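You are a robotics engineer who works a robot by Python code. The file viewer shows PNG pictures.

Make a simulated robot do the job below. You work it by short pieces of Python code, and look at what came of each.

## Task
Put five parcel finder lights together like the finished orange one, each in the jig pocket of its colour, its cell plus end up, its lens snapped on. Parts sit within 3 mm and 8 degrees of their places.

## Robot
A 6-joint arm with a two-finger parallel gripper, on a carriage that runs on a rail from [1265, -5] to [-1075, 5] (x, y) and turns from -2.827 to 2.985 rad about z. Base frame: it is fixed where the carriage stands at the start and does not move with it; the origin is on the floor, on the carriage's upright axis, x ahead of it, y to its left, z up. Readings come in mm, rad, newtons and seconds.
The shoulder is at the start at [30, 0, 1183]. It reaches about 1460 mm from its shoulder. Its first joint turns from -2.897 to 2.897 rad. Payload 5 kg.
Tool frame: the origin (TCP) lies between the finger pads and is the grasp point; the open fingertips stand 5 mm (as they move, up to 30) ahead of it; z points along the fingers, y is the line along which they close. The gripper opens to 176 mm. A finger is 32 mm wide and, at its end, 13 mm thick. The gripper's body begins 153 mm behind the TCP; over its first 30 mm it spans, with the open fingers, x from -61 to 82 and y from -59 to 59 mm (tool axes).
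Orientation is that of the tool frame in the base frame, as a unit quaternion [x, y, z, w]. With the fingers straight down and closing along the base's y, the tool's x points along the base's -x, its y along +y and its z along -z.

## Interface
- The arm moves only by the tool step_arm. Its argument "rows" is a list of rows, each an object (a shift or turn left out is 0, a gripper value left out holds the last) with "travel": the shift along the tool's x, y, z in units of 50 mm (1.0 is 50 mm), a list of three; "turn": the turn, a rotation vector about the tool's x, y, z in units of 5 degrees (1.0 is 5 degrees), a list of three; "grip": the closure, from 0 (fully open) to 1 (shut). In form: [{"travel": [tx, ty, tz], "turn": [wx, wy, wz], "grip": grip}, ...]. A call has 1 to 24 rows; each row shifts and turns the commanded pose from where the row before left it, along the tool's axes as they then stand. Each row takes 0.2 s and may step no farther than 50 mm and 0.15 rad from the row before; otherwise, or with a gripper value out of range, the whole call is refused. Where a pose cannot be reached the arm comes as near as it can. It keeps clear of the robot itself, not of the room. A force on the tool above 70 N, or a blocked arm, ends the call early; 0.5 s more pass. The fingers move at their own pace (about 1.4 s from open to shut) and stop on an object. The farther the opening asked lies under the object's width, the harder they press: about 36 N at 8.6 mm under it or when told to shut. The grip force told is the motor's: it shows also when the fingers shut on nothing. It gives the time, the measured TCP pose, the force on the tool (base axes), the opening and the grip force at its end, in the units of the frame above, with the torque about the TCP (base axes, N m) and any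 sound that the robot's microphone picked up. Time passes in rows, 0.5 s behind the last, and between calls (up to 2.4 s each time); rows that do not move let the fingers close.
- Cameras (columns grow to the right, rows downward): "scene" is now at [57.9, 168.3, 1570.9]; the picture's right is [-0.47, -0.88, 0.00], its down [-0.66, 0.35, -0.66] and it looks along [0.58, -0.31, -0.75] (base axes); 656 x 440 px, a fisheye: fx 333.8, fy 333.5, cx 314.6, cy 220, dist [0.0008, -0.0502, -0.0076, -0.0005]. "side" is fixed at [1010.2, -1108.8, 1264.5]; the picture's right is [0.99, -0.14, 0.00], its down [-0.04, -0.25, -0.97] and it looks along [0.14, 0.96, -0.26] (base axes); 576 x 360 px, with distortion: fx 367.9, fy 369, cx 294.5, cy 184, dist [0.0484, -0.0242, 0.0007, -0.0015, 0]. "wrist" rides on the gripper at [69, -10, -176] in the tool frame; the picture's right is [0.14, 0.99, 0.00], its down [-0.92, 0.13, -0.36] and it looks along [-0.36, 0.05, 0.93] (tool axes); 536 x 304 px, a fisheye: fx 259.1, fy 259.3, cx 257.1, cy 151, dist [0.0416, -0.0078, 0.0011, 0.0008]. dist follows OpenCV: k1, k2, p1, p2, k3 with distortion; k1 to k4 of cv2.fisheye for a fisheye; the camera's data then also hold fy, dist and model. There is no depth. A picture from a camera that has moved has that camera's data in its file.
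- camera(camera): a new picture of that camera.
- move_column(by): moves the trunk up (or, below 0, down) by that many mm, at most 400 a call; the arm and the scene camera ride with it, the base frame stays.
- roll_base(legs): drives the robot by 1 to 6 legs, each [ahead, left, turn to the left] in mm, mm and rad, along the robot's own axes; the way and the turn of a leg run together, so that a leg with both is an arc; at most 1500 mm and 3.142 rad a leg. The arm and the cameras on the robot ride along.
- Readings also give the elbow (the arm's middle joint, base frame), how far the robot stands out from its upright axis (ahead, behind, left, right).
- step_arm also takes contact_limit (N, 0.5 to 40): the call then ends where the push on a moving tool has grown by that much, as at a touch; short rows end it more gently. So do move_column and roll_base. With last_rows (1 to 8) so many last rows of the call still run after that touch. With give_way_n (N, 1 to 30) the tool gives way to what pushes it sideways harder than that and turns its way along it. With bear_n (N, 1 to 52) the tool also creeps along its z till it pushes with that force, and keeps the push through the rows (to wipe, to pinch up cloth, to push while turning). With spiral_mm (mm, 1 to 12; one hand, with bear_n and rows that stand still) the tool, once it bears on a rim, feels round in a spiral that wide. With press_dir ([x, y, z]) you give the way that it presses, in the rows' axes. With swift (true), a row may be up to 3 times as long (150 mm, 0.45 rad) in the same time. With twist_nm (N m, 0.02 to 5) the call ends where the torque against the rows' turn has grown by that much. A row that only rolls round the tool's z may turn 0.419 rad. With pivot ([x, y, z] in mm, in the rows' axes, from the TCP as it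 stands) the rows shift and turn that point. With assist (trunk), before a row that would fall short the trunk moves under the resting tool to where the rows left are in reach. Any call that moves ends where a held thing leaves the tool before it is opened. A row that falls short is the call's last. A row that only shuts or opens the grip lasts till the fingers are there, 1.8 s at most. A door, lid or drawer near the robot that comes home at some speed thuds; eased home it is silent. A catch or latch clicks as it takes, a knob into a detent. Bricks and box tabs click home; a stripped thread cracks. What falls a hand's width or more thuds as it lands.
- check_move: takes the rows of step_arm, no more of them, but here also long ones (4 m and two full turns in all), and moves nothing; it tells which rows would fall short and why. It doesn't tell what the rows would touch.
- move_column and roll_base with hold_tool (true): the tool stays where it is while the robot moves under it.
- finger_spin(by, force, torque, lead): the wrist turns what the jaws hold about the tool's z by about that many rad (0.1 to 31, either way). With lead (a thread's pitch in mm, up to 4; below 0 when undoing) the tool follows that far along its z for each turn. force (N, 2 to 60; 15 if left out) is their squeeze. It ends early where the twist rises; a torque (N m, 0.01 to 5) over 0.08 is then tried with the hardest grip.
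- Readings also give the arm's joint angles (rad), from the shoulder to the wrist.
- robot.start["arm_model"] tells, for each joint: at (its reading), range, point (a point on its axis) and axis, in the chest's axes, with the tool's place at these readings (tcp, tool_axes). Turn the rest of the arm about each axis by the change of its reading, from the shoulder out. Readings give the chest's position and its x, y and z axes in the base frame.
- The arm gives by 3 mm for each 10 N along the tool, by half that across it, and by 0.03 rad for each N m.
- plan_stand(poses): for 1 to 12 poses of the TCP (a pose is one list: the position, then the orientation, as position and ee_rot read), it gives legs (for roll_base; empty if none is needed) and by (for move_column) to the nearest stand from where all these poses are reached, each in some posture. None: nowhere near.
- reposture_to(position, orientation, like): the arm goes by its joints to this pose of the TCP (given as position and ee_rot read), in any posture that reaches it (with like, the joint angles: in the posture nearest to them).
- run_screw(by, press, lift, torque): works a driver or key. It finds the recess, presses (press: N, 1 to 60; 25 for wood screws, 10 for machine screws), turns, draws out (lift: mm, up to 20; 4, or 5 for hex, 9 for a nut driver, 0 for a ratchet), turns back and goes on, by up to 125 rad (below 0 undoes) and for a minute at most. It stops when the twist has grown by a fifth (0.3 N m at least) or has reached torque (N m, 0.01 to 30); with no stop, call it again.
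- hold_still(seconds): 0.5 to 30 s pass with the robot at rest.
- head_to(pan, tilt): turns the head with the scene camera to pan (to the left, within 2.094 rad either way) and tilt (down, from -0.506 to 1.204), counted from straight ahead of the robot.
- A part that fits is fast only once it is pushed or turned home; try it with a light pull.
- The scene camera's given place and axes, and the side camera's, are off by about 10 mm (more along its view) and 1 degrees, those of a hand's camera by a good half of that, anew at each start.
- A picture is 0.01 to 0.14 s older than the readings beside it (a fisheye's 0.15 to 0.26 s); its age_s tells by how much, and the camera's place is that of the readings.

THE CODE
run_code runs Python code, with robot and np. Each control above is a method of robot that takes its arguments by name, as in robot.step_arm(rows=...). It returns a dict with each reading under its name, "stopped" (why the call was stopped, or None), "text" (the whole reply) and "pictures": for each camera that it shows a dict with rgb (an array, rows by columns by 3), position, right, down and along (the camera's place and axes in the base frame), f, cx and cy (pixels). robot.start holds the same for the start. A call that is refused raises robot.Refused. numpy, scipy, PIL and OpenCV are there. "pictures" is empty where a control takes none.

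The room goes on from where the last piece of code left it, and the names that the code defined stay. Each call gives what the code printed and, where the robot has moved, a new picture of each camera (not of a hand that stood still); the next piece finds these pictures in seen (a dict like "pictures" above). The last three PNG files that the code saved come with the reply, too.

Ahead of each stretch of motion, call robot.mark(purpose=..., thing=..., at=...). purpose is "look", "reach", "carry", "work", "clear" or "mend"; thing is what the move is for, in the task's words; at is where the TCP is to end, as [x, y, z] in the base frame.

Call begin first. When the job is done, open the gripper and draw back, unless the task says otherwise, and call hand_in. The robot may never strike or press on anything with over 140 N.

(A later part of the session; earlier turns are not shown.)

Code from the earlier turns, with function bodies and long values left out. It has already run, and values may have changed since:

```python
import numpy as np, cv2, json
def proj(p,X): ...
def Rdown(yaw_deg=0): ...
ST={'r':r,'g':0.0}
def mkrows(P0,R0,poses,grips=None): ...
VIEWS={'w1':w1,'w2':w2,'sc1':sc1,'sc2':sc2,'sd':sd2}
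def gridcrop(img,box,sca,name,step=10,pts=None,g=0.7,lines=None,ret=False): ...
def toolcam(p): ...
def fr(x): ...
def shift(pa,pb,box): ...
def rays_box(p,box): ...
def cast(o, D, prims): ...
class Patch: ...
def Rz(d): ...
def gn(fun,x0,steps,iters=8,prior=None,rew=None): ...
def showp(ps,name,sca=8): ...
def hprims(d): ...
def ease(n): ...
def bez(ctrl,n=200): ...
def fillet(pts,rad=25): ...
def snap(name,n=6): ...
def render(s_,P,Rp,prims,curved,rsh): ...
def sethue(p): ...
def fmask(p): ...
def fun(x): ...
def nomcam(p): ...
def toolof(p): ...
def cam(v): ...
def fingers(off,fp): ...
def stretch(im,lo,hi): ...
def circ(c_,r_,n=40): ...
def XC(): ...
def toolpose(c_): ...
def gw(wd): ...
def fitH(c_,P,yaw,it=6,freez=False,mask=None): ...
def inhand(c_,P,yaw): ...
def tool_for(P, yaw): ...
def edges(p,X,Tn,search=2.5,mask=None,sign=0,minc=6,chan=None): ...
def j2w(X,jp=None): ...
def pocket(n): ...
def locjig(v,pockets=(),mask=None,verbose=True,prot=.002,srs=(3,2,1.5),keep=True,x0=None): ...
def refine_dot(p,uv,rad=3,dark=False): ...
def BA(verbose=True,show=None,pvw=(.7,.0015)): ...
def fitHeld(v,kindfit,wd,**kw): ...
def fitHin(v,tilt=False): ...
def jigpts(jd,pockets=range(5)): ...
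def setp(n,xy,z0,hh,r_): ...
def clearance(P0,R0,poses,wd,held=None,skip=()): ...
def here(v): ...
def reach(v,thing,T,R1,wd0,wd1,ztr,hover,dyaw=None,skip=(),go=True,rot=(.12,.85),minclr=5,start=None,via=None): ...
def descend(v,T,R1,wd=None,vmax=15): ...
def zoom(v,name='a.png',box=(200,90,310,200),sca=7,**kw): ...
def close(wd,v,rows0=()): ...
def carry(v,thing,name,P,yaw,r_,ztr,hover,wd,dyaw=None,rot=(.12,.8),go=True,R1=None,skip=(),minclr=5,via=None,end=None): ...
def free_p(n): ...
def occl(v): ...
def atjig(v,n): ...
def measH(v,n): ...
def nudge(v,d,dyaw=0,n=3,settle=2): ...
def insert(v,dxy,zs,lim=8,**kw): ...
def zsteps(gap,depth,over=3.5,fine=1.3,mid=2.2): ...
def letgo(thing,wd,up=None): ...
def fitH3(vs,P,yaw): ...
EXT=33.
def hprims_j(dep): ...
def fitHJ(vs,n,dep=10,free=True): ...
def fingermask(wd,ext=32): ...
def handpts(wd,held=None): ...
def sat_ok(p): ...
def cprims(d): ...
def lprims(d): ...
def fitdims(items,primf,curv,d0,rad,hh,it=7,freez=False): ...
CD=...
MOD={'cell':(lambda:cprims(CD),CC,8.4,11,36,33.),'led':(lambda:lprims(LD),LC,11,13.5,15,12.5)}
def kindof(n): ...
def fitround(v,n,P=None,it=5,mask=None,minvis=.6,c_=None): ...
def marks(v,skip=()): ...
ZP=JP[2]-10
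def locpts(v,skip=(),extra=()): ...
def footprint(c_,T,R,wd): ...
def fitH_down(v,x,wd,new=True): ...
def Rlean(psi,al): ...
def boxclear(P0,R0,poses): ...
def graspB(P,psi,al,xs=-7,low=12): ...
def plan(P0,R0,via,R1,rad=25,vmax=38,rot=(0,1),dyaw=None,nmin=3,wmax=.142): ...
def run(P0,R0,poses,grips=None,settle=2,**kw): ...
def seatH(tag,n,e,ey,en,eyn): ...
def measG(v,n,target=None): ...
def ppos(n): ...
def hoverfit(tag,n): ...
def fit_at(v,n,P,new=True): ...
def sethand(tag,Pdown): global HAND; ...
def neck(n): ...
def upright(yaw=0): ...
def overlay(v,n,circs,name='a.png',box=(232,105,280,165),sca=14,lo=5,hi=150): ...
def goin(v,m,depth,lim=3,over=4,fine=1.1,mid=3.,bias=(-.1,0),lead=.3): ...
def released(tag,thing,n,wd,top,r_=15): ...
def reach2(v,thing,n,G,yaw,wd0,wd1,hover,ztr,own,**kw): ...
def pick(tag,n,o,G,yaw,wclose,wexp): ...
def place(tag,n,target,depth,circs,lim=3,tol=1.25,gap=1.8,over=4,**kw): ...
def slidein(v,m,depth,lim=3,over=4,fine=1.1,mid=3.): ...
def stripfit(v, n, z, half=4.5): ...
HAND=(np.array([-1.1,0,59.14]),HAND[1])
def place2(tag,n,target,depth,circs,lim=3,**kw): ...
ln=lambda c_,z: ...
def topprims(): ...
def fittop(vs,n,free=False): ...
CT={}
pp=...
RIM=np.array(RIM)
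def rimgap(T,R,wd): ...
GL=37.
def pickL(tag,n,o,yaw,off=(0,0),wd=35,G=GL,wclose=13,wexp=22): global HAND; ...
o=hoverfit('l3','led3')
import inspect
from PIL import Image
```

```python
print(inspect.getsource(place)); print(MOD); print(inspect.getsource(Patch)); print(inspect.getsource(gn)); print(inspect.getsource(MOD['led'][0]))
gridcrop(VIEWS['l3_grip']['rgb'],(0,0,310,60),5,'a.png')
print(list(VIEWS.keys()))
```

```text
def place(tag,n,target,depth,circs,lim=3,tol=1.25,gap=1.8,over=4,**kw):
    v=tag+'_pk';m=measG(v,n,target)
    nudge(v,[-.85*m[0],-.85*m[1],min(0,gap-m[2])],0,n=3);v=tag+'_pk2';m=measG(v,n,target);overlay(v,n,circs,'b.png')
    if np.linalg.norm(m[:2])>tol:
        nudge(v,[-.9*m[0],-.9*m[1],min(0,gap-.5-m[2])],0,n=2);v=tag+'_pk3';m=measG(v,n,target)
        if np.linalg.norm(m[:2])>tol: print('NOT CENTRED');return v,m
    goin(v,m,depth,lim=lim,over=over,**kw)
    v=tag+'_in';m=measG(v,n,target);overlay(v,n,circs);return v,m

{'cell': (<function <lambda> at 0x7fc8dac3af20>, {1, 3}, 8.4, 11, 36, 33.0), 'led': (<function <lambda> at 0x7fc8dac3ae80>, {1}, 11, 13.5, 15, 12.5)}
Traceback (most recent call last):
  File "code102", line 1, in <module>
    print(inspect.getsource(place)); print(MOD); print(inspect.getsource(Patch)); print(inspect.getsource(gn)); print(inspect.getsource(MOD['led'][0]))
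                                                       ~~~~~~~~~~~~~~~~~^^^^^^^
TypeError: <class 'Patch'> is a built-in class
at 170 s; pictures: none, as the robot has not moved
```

```python
print(MOD['led'][0]())
gridcrop(VIEWS['l3_grip']['rgb'],(0,0,310,60),5,'a.png')
print(list(VIEWS.keys()))
```

```text
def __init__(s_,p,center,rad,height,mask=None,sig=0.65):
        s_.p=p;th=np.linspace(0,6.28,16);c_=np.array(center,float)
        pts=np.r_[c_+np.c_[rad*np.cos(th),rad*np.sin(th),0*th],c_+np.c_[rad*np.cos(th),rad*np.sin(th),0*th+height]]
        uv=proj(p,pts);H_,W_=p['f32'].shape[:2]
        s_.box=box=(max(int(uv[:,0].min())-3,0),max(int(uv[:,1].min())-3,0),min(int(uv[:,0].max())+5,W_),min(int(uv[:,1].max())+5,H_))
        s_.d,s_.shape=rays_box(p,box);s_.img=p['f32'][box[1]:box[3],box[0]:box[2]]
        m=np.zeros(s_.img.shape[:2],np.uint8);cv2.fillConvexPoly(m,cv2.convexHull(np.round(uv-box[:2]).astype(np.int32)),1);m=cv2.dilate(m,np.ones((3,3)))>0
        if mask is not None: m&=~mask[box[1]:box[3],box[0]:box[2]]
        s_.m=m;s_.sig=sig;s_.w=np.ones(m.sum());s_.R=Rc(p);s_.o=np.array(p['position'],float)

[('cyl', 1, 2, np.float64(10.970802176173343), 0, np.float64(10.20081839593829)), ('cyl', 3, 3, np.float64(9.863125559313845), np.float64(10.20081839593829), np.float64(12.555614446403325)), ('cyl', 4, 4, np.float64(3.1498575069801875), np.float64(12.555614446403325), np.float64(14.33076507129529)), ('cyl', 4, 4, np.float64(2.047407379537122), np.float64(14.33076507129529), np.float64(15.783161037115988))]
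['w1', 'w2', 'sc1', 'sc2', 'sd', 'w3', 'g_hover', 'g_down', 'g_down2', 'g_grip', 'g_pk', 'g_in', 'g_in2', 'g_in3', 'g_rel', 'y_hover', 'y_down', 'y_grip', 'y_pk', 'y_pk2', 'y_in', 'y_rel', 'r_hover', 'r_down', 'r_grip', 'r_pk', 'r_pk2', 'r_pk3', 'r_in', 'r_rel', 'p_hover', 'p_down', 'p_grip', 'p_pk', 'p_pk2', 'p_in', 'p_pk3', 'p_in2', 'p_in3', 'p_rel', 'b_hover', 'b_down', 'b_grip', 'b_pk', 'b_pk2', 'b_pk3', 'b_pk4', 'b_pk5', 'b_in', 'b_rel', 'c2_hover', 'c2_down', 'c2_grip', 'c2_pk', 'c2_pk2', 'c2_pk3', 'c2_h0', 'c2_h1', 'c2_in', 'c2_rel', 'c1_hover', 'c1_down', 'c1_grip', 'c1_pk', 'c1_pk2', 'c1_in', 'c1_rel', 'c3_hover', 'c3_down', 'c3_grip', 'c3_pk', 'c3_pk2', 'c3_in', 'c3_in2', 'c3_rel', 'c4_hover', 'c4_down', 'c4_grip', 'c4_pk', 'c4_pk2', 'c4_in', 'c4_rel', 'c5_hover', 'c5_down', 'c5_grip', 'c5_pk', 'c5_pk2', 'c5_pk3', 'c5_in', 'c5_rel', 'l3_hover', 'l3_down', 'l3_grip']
at 170 s; pictures: a.png
```

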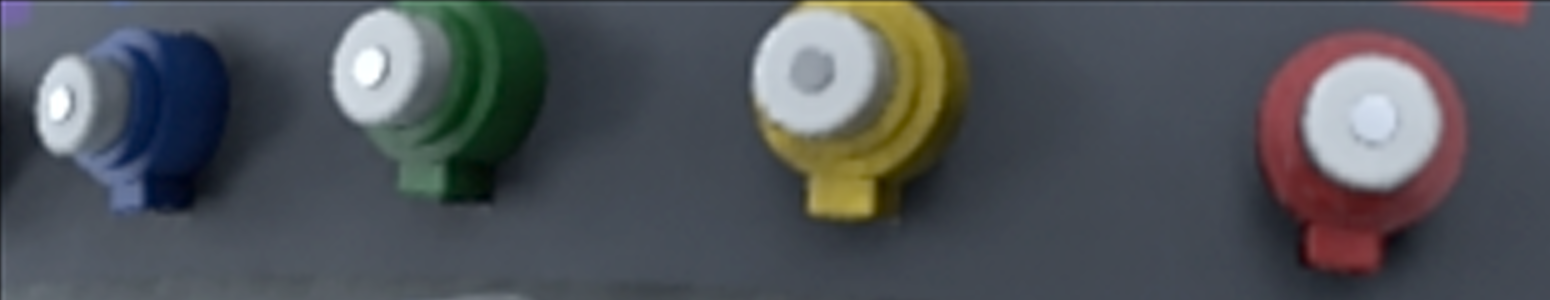

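```python
r=carry('l3_grip',"LED module onto the red light's cell",'led3',CT['red'],0,11,882,9,22,R1=upright(),end=4,skip=('j_red',))
m=measG('l3_pk','red',CT['red'])
LC=[(0,11),(10.2,11),(12.5,9.9),(14.3,3.1)]
overlay('l3_pk','red',LC)
```

```text
clearance [('j_yellow', np.float64(35.9)), ('lens3', np.float64(52.0)), ('led5', np.float64(58.5)), ('lens5', np.float64(93.9))]
  rows 6
t 171.8 P [1612.   205.1  870.8] yaw 0.23 lean(0.00,0.00) F [0.0, -0.5, -0.2] M [0.0, -0.01, 0.02] w 22.3 gf 28.6 stop: None
    ['mean force: [0.16, 0.3, -0.22]']
  err vs aim [-0.3  2.   1.2] [0.0, -0.36, 0.23]
l3_pk n 180 180 rms 0.10 dv [0.1 0.  0.2] [-0.0, 0.01, 0.01]
  offset [-0.38, 1.61, 9.95]
at 172 s; pictures: scene, wrist, side, a.png
```

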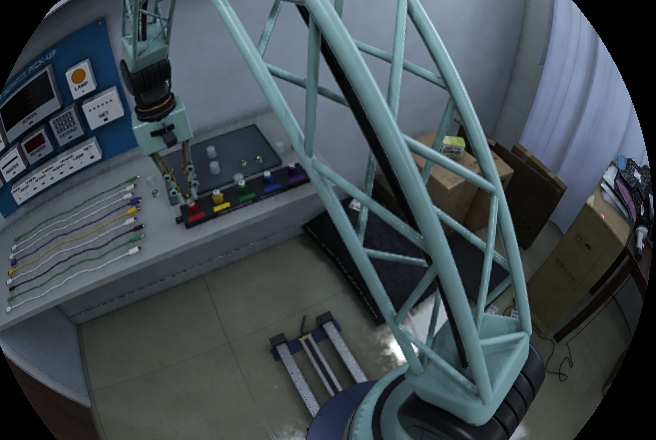

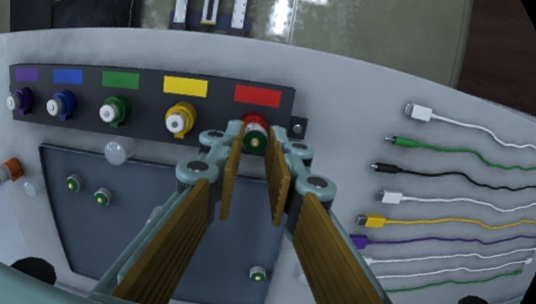

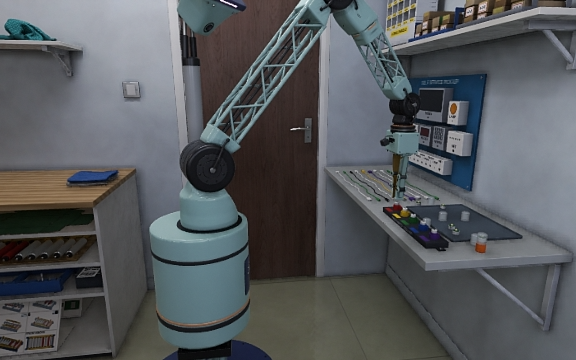

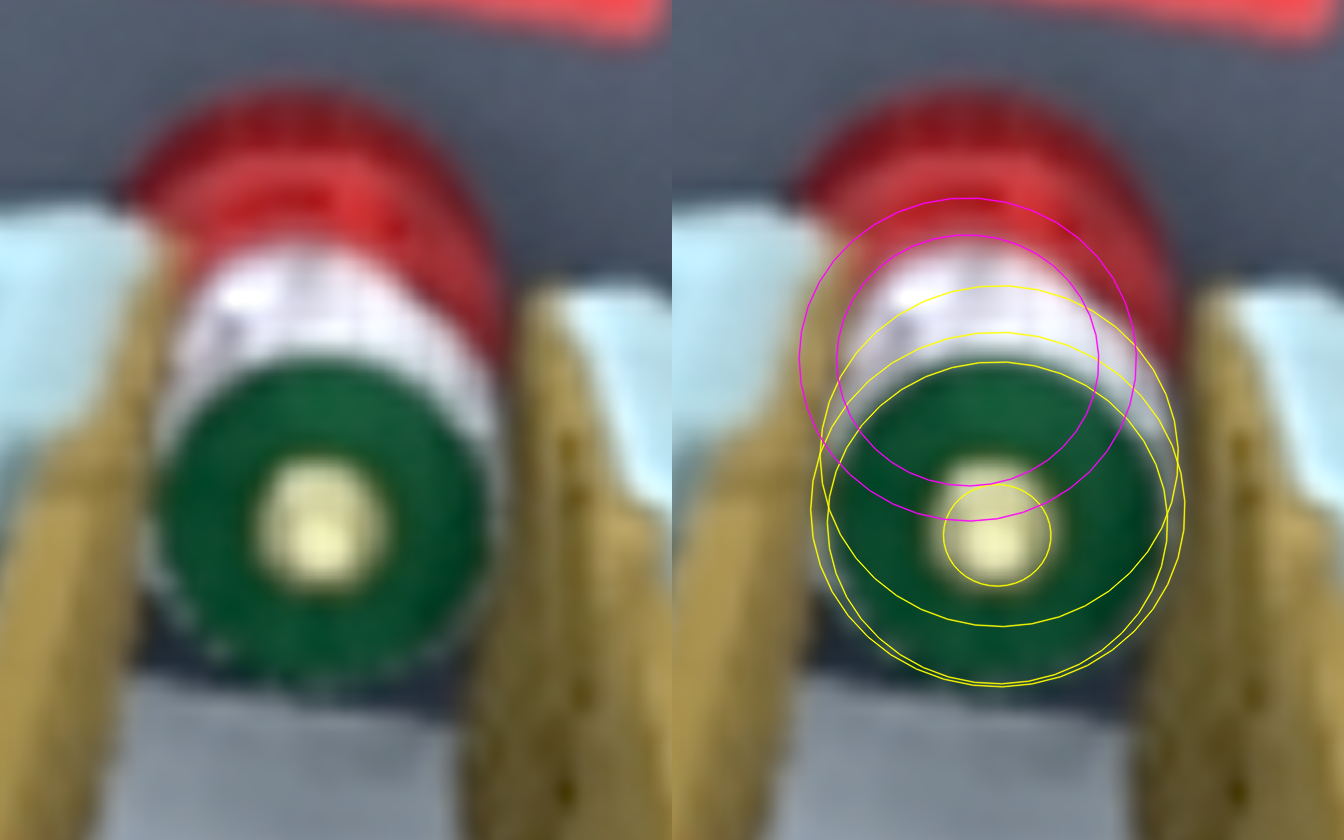

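```python
v,m=place2('l3','red',CT['red'],4.5,LC,gap=2.5,bias=(0,0))
```

```text
l3_pk n 180 180 rms 0.10 dv [0.1 0.  0.2] [-0.0, 0.01, 0.01]
  offset [-0.38, 1.61, 9.94]
t 172.9 P [1613.3  201.1  863.2] yaw 0.23 lean(0.00,0.00) F [-0.8, -0.2, 0.7] M [-0.02, -0.02, 0.0] w 22.3 gf 27.6 stop: None
    ['mean force: [0.16, 0.02, -0.24]']
l3_pk2 n 180 180 rms 0.09 dv [ 0.4 -0.2 -0.3] [0.0, -0.01, -0.02]
  offset [0.54, -1.49, 2.37]
t 173.8 P [1613.7  203.1  862.5] yaw 0.23 lean(0.00,0.00) F [-0.4, -0.1, 0.2] M [-0.03, 0.0, -0.01] w 22.3 gf 28.3 stop: None
    ['mean force: [-0.18, -0.06, -0.25]']
l3_pk3 n 180 180 rms 0.10 dv [-0.7 -0.9  0.8] [-0.0, -0.0, -0.0]
  offset [0.15, 0.39, 1.84]
t 175.7 P [1612.6  203.5  856.2] yaw 0.23 lean(0.00,0.00) F [-0.8, 0.0, 0.1] M [0.02, 0.02, -0.03] w 22.3 gf 27.9 stop: stopped in row 7: the force on the tool changed by as much as was asked; the commanded pose now lies on the row's line, as far along as the tool got
    ["stopped in row 7: the force on the tool changed by as much as was asked; the commanded pose now lies on the row's line, as far along as the tool got"]
l3_in n 180 180 rms 0.09 dv [-0.4 -0.4 -0.2] [0.0, -0.01, 0.02]
  offset [-0.11, 0.13, -4.74]
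at 176 s; pictures: scene, wrist, side, b.png, a.png
```

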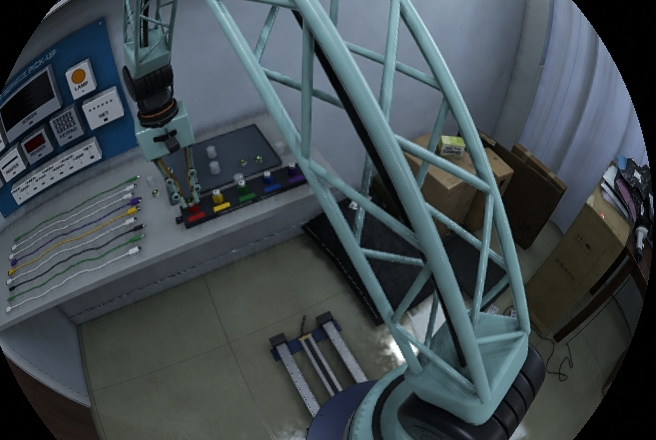

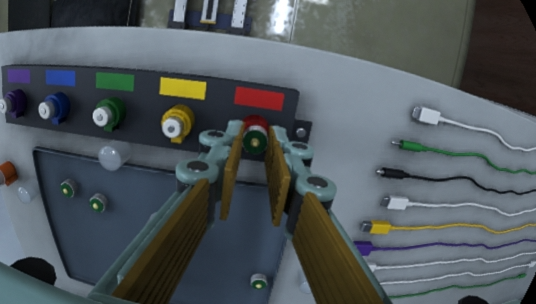

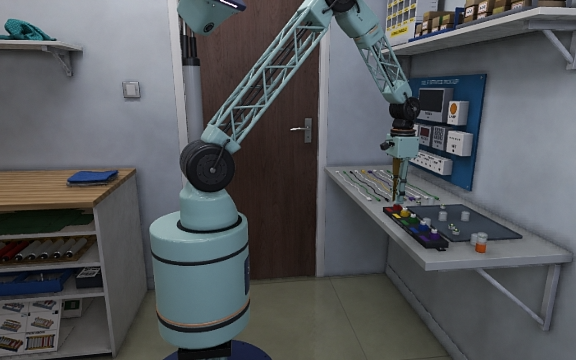

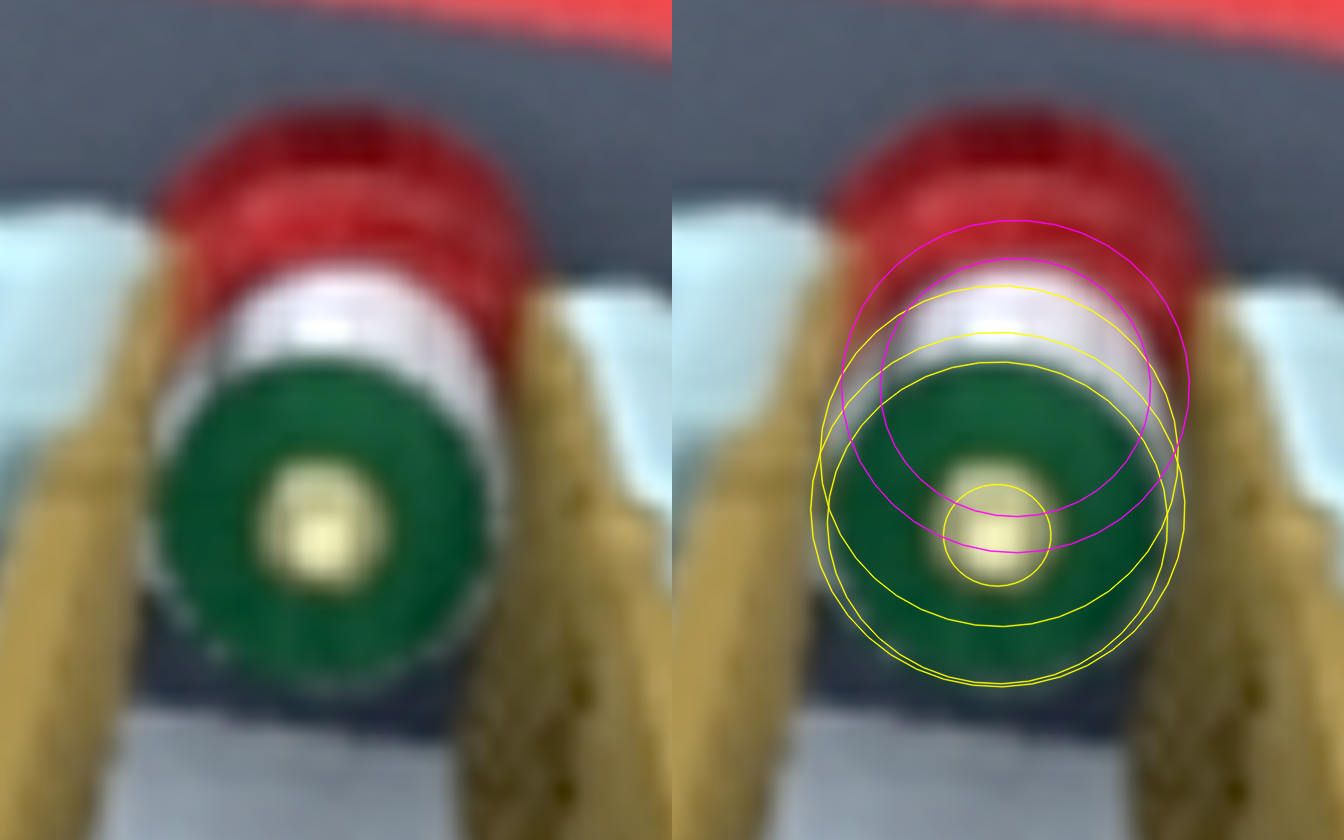

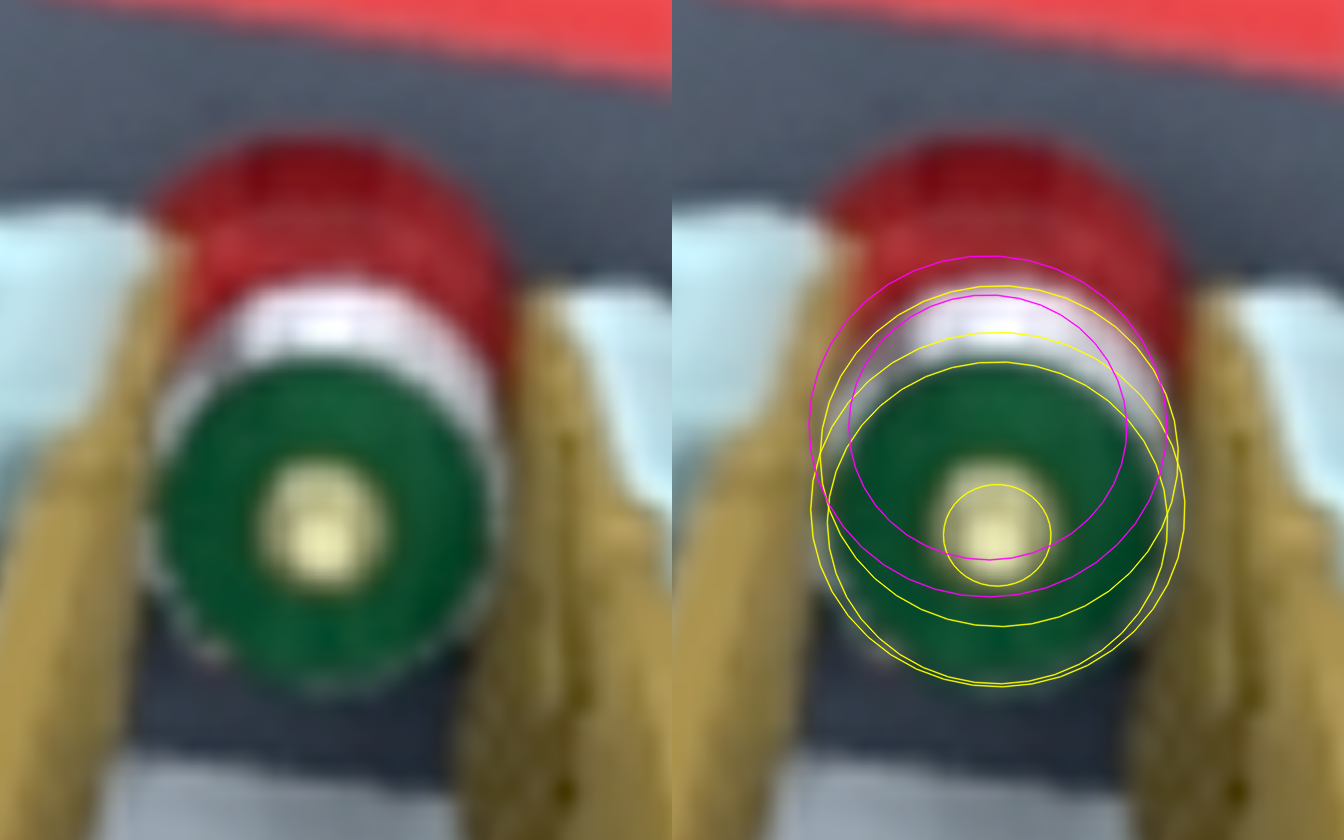

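```python
released('l3',"LED module on the red light",'red',35,ZP+51)
zoom('l3_rel','a.png',box=(220,100,295,175),sca=10)
print(GL)
for n in ['led5','led4','led2','led1']:
    for yaw in [0,20,45,70,90,-20,-45,-70,-90]:
        T=ppos(n)+[0,0,GL];R=Rdown(yaw)
        import io,contextlib
        with contextlib.redirect_stdout(io.StringIO()): c=clearance(T+[0,0,20],R,[(T,R)],35,skip=(n,))
        print(n,yaw,'rim %.1f clr %.1f'%(rimgap(T,R,35),c))
```

```text
t 176.4 P [1612.5  203.5  856.1] yaw 0.23 lean(0.00,0.00) F [-0.5, 0.1, -0.1] M [0.01, -0.01, 0.01] w 35.9 gf 0.0 stop: None
    ['mean force: [0.2, 0.24, 0.19]']
l3_rel n 180 180 rms 0.09 dv [-0.3 -0.3 -0.1] [0.0, -0.01, 0.03]
37.0
led5 0 rim 6.6 clr 26.2
led5 20 rim 3.0 clr 22.9
led5 45 rim 4.3 clr 10.9
led5 70 rim 11.7 clr 1.0
led5 90 rim 21.1 clr 1.0
led5 -20 rim 3.1 clr 17.4
led5 -45 rim 4.2 clr 1.7
led5 -70 rim 11.7 clr 1.0
led5 -90 rim 21.1 clr 1.0
led4 0 rim -2.2 clr 8.4
led4 20 rim -2.2 clr 11.0
led4 45 rim -2.2 clr 7.5
led4 70 rim -2.2 clr 21.8
led4 90 rim 2.3 clr 32.0
led4 -20 rim -2.2 clr 9.6
led4 -45 rim -2.2 clr 25.7
led4 -70 rim -2.2 clr 37.2
led4 -90 rim 2.3 clr 32.0
led2 0 rim 39.4 clr 4.9
led2 20 rim 30.0 clr 3.0
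led2 45 rim 22.5 clr 14.1
led2 70 rim 21.3 clr 23.0
led2 90 rim 24.9 clr 19.4
led2 -20 rim 30.0 clr 6.2
led2 -45 rim 22.6 clr 2.2
led2 -70 rim 21.3 clr 12.2
led2 -90 rim 24.9 clr 19.4
led1 0 rim 27.1 clr 4.9
led1 20 rim 17.8 clr 3.0
led1 45 rim 10.4 clr 14.1
led1 70 rim 9.2 clr 23.0
led1 90 rim 12.8 clr 19.4
led1 -20 rim 17.8 clr 6.2
led1 -45 rim 10.5 clr 2.2
led1 -70 rim 9.2 clr 12.2
led1 -90 rim 12.8 clr 19.4
at 176 s; pictures: scene, wrist, side, a.png
```

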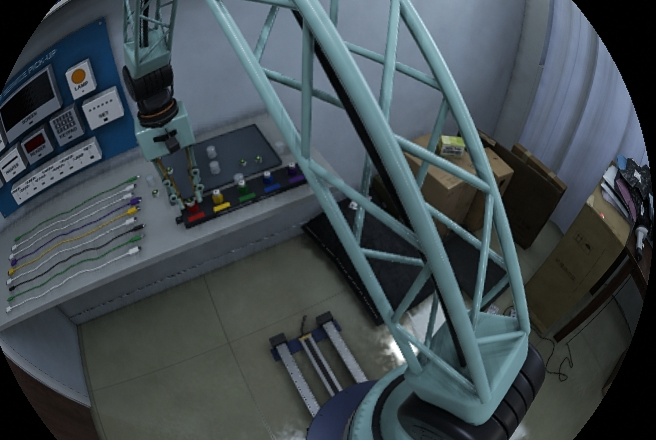

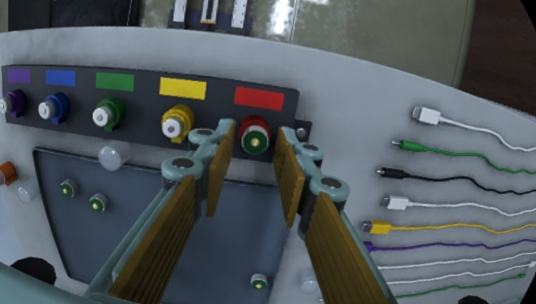

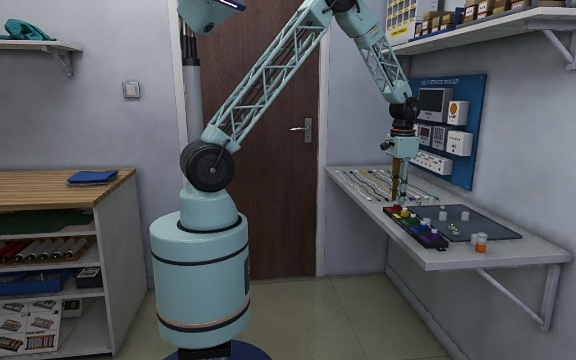

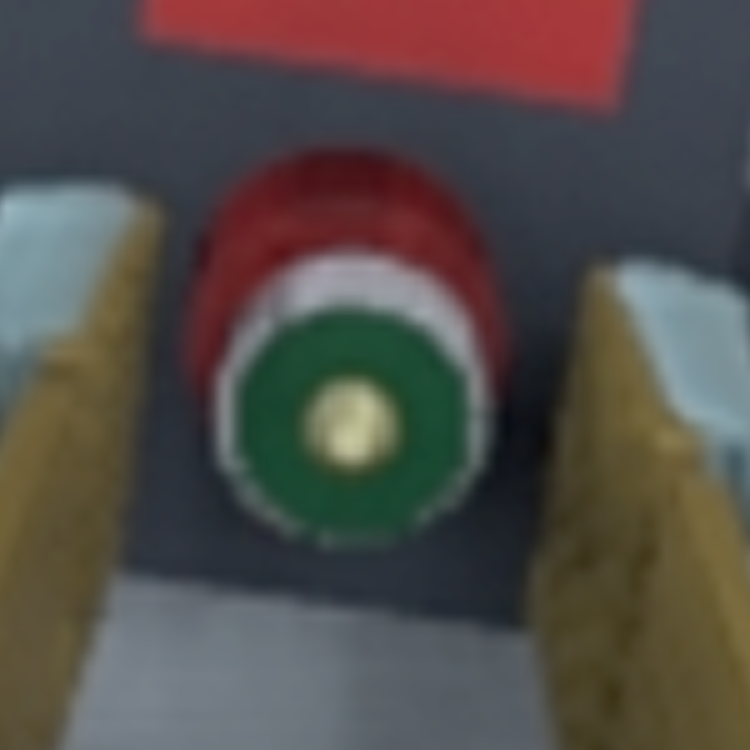

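```python
r=reach('l3_rel',"LED module for the yellow light",ppos('led5')+[0,1,GL],Rdown(0),35,35,884,26,skip=('j_red',))
o=hoverfit('l5','led5')
```

```text
clearance [('led5', np.float64(16.9)), ('j_yellow', np.float64(27.7)), ('lens5', np.float64(28.6)), ('led4', np.float64(58.2))]
  rows 7
t 178.5 P [1751.   299.5  840.8] yaw 0.23 lean(-0.11,-0.00) F [0.2, 0.8, -0.6] M [-0.03, 0.02, -0.02] w 35.9 gf 0.0 stop: None
    ['mean force: [0.05, 0.22, -0.19]']
  err vs aim [-1.3 -0.8  0.4] [0.0, 0.11, 0.23]
  loc l5_hover ['led2'] res [-0.0, 0.0] tool [1750.1  300.7  840.3]
   led5 [1751.6  299.6  777.4] moved [-0.7  0.3] rms 4.9 tool [1750.1  300.7  840.3]
at 179 s; pictures: scene, wrist, side, a.png
```

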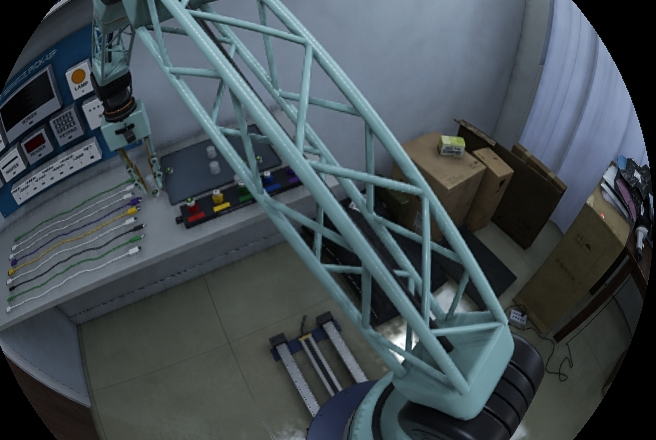

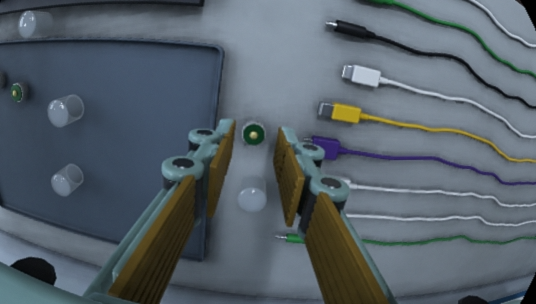

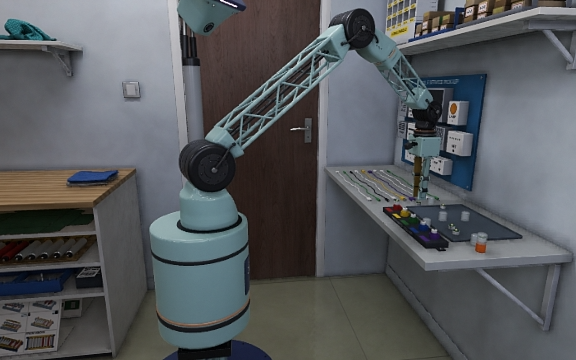

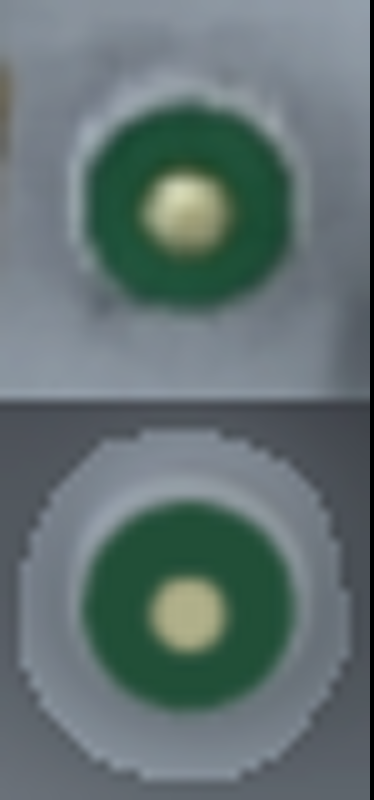

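```python
ok=pickL('l5','led5',o,0,(0,.8))
print(ok)
if ok:
    r=carry('l5_grip',"LED module onto the yellow light's cell",'led5',CT['yellow'],0,11,886,9,22,R1=upright(),end=4.5,skip=('j_yellow',))
    m=measG('l5_pk','yellow',CT['yellow']);overlay('l5_pk','yellow',LC,'b.png')
```

```text
rim gap 7.7
  clearance [('lens5', np.float64(27.3)), ('led4', np.float64(51.1)), ('j_red', np.float64(115.8)), ('lens3', np.float64(137.4))]
t 180.6 P [1754.3  300.5  813.6] yaw -0.46 lean(0.23,-0.23) F [-0.6, -0.6, 0.2] M [0.0, 0.03, -0.03] w 35.9 gf 0.1 stop: None
  err vs aim [ 2.7  0.1 -0.8] [-0.23, -0.23, -0.46]
  loc l5_down [] res [] tool [1754.3  301.4  813.3]
   l5_down [1751.2  299.7  777.4] rms 4.8 in tool [3.12, -1.66, 35.88]
CHECK
False
at 181 s; pictures: scene, wrist, side, a.png
```

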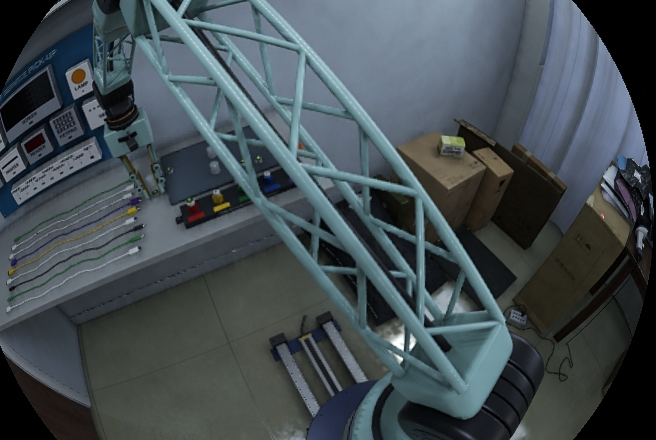

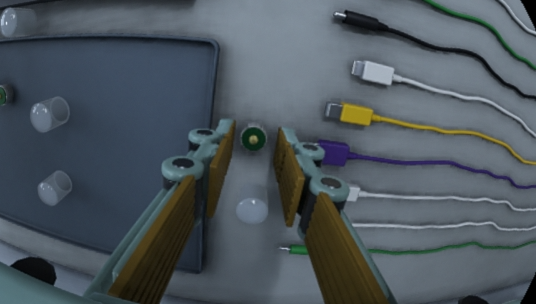

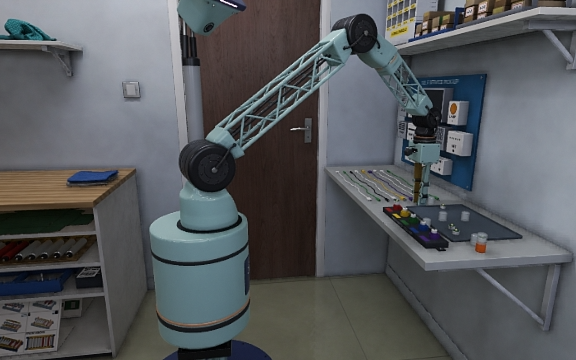

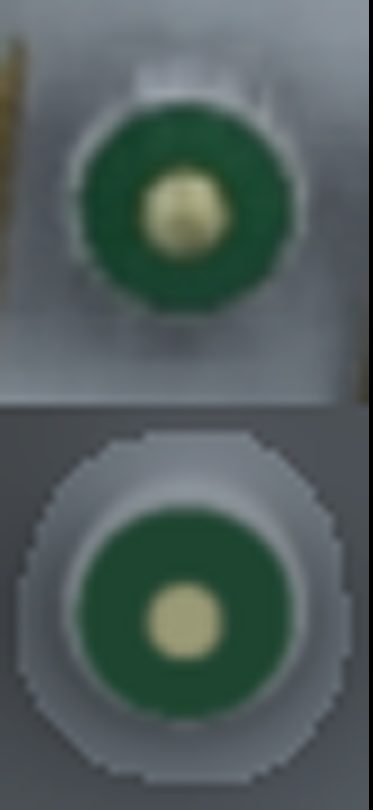

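```python
def gripL(tag,n,P,wclose=13,wexp=22,rows0=()):
    global HAND
    o2,ih=fit_at(tag+'_down',n,P,new=False)
    close(wclose,tag+'_grip',rows0);locpts(tag+'_grip',skip=(n,));sethand(tag,o2[0]);HAND=(np.array([ih[0][0],0,HAND[0][2]]),HAND[1]);xs=stripfit(tag+'_grip',n,HAND[0][2],6)
    HAND=(np.array([.7*xs+.3*HAND[0][0],0,HAND[0][2]]),HAND[1])
    return abs(ST['r']['grip_width']-wexp)<2
ok=gripL('l5','led5',o[0]);print(ok,HAND[0])
if ok:
    r=carry('l5_grip',"LED module onto the yellow light's cell",'led5',CT['yellow'],0,11,886,9,22,R1=upright(),end=4.5,skip=('j_yellow',))
    m=measG('l5_pk','yellow',CT['yellow']);overlay('l5_pk','yellow',LC,'b.png')
```

```text
loc l5_down [] res [] tool [1754.3  301.4  813.3]
   l5_down [1751.2  299.7  777.4] rms 4.8 in tool [3.12, -1.66, 35.88]
t 181.6 P [1754.3  300.4  813.6] yaw -0.46 lean(0.23,-0.23) F [0.5, 0.1, 0.3] M [0.0, 0.01, 0.0] w 21.5 gf 27.4 stop: None
    ['mean force: [-0.17, -0.21, 0.12]']
  loc l5_grip [] res [] tool [1754.2  301.4  813.3]
  HAND [3.06, 0.0, 35.88]
  strip x 2.84 rms 3.9 (HAND 3.12)
True [ 2.9  0.  35.9]
  clearance [('j_red', np.float64(17.4)), ('lens5', np.float64(22.7)), ('j_green', np.float64(35.4)), ('led4', np.float64(51.0))]
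  rows 9
t 184.1 P [1615.4  126.5  870.7] yaw 0.12 lean(0.46,-0.11) F [0.1, 0.1, 1.1] M [-0.01, -0.02, 0.05] w 21.5 gf 28.0 stop: None
    ['mean force: [0.19, -0.27, -0.54]']
  err vs aim [ 0.7 -4.1  1.5] [-0.11, -0.27, 0.11]
l5_pk n 180 180 rms 0.10 dv [-0.4 -0.1 -0. ] [0.0, -0.03, 0.05]
  offset [0.1, -2.98, 11.27]
at 184 s; pictures: scene, wrist, side, b.png
```

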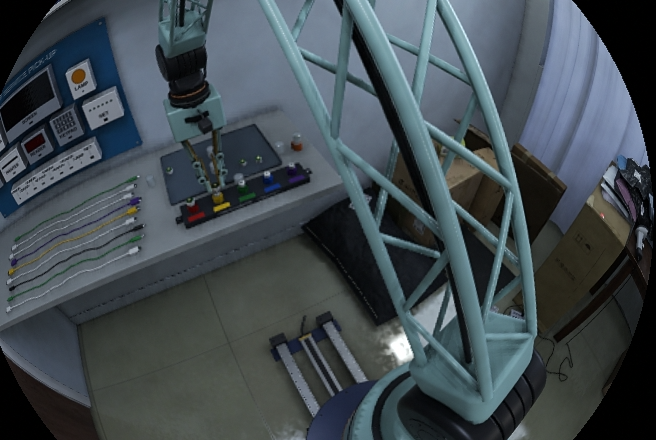

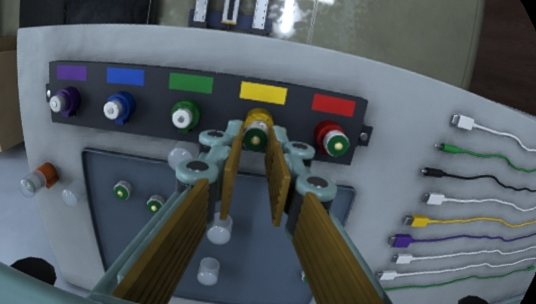

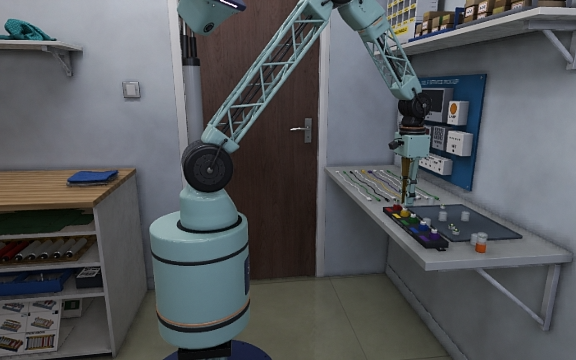

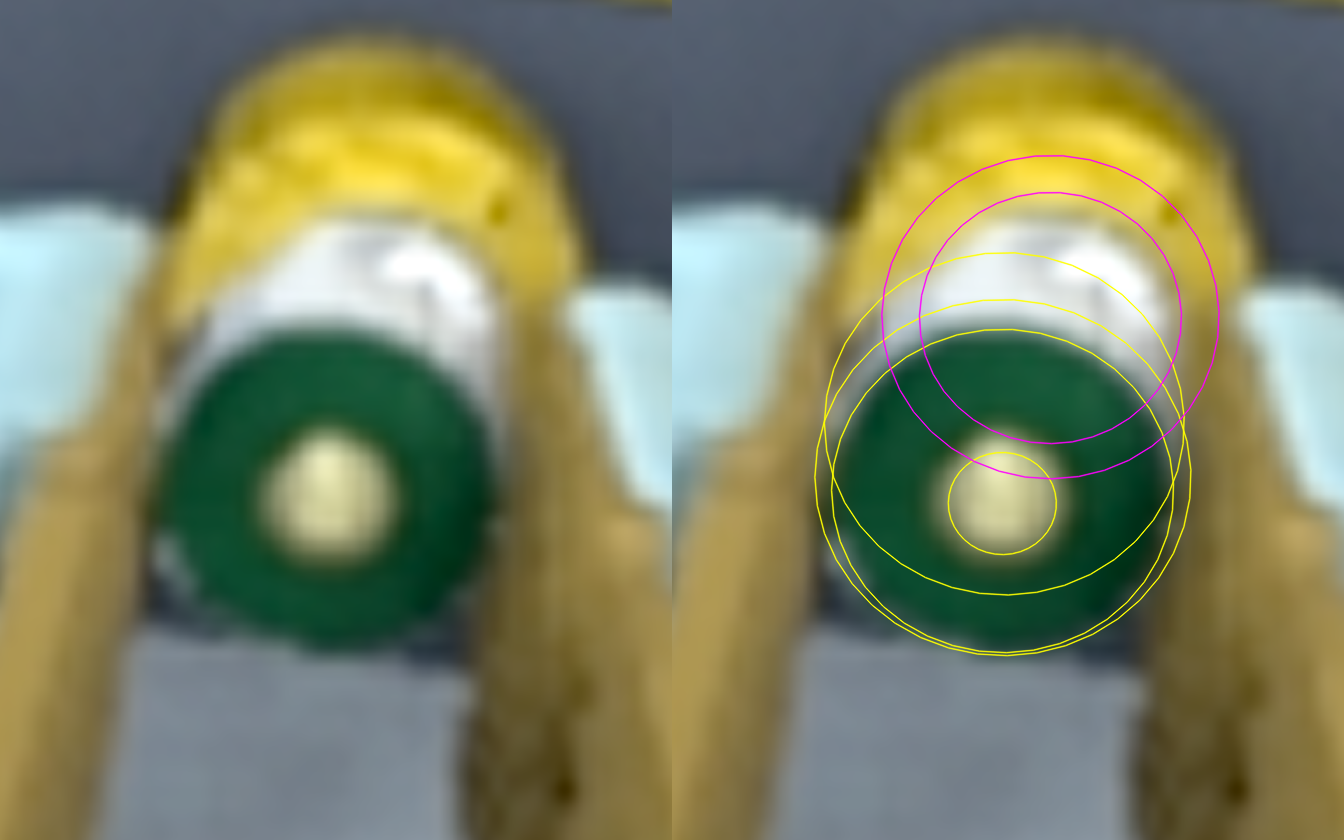

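```python
v,m=place2('l5','yellow',CT['yellow'],4.7,LC,gap=2.5,bias=(0,0))
```

```text
l5_pk n 180 180 rms 0.10 dv [-0.4 -0.1 -0. ] [0.0, -0.03, 0.05]
  offset [0.09, -2.98, 11.28]
t 185.2 P [1617.1  129.6  862.3] yaw 0.11 lean(0.46,0.00) F [-0.9, -0.7, -0.1] M [0.0, 0.0, -0.03] w 21.5 gf 27.9 stop: None
    ['mean force: [-0.09, -0.12, 0.31]']
l5_pk2 n 180 180 rms 0.11 dv [-0.5  0.1  0.6] [-0.0, 0.1, -0.01]
  offset [1.39, -0.24, 2.41]
t 186.1 P [1613.9  132.4  861.8] yaw 0.12 lean(0.46,-0.11) F [0.3, 0.1, 0.4] M [0.03, 0.04, -0.01] w 21.5 gf 28.0 stop: None
    ['mean force: [0.09, -0.13, 0.06]']
l5_pk3 n 180 180 rms 0.10 dv [ 0.7  0.2 -0.5] [0.0, -0.03, 0.03]
  offset [-0.18, 1.29, 1.59]
NOT CENTRED
at 186 s; pictures: scene, wrist, side, b.png
```

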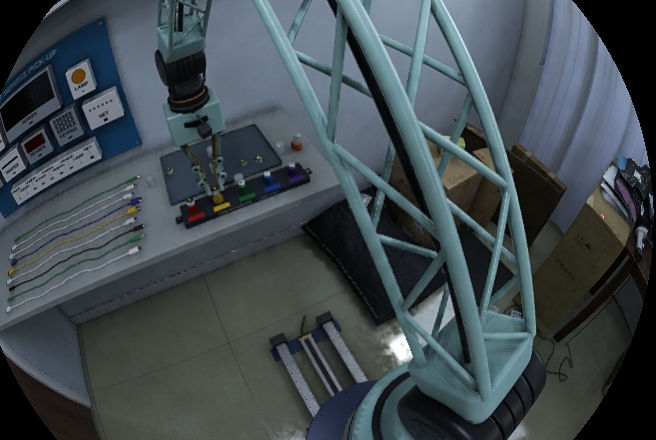

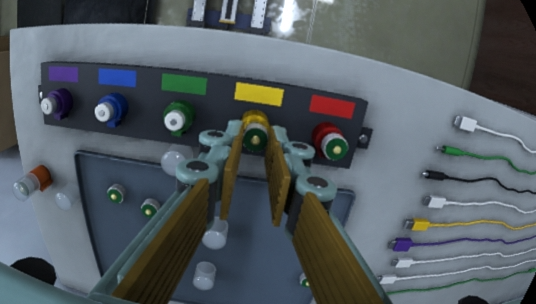

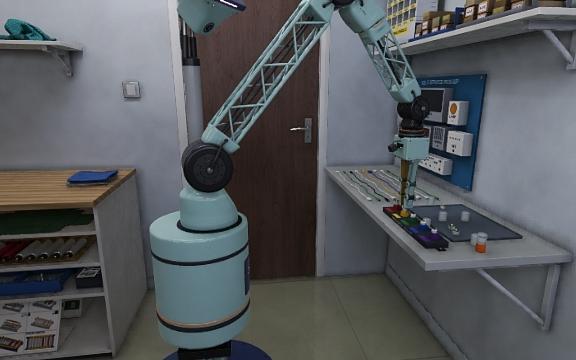

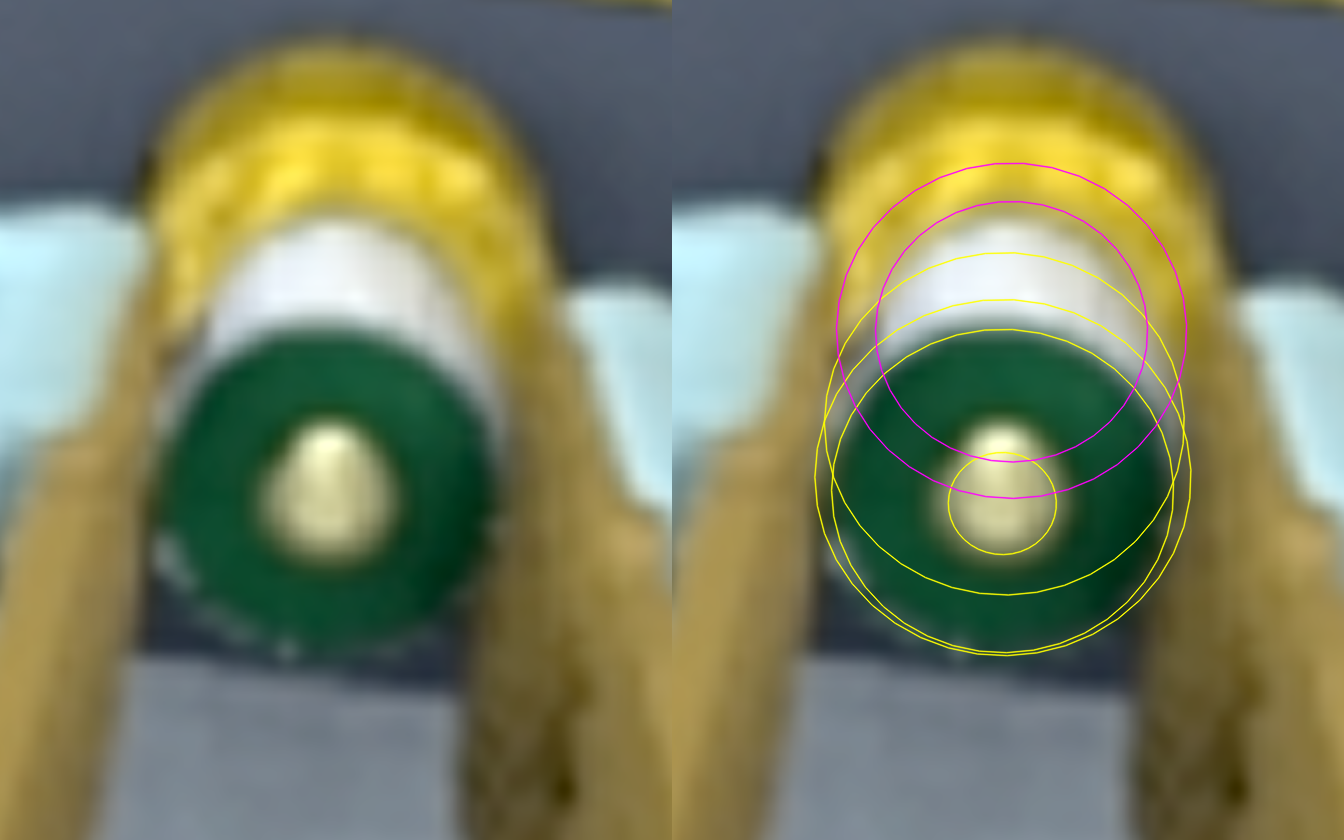

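```python
goin(v,m,4.7,bias=(0,0.15));v='l5_in';m=measG(v,'yellow',CT['yellow']);overlay(v,'yellow',LC)
```

```text
t 187.8 P [1614.7  131.7  856.7] yaw 0.12 lean(0.46,-0.11) F [-0.6, -0.1, 0.2] M [-0.02, 0.04, -0.03] w 21.5 gf 28.0 stop: stopped in row 6: the force on the tool changed by as much as was asked; the commanded pose now lies on the row's line, as far along as the tool got
    ["stopped in row 6: the force on the tool changed by as much as was asked; the commanded pose now lies on the row's line, as far along as the tool got"]
l5_in n 180 180 rms 0.10 dv [-0.8 -0.5 -0.3] [-0.0, 0.01, -0.01]
  offset [-0.35, 0.4, -3.77]
at 188 s; pictures: scene, wrist, side, a.png
```

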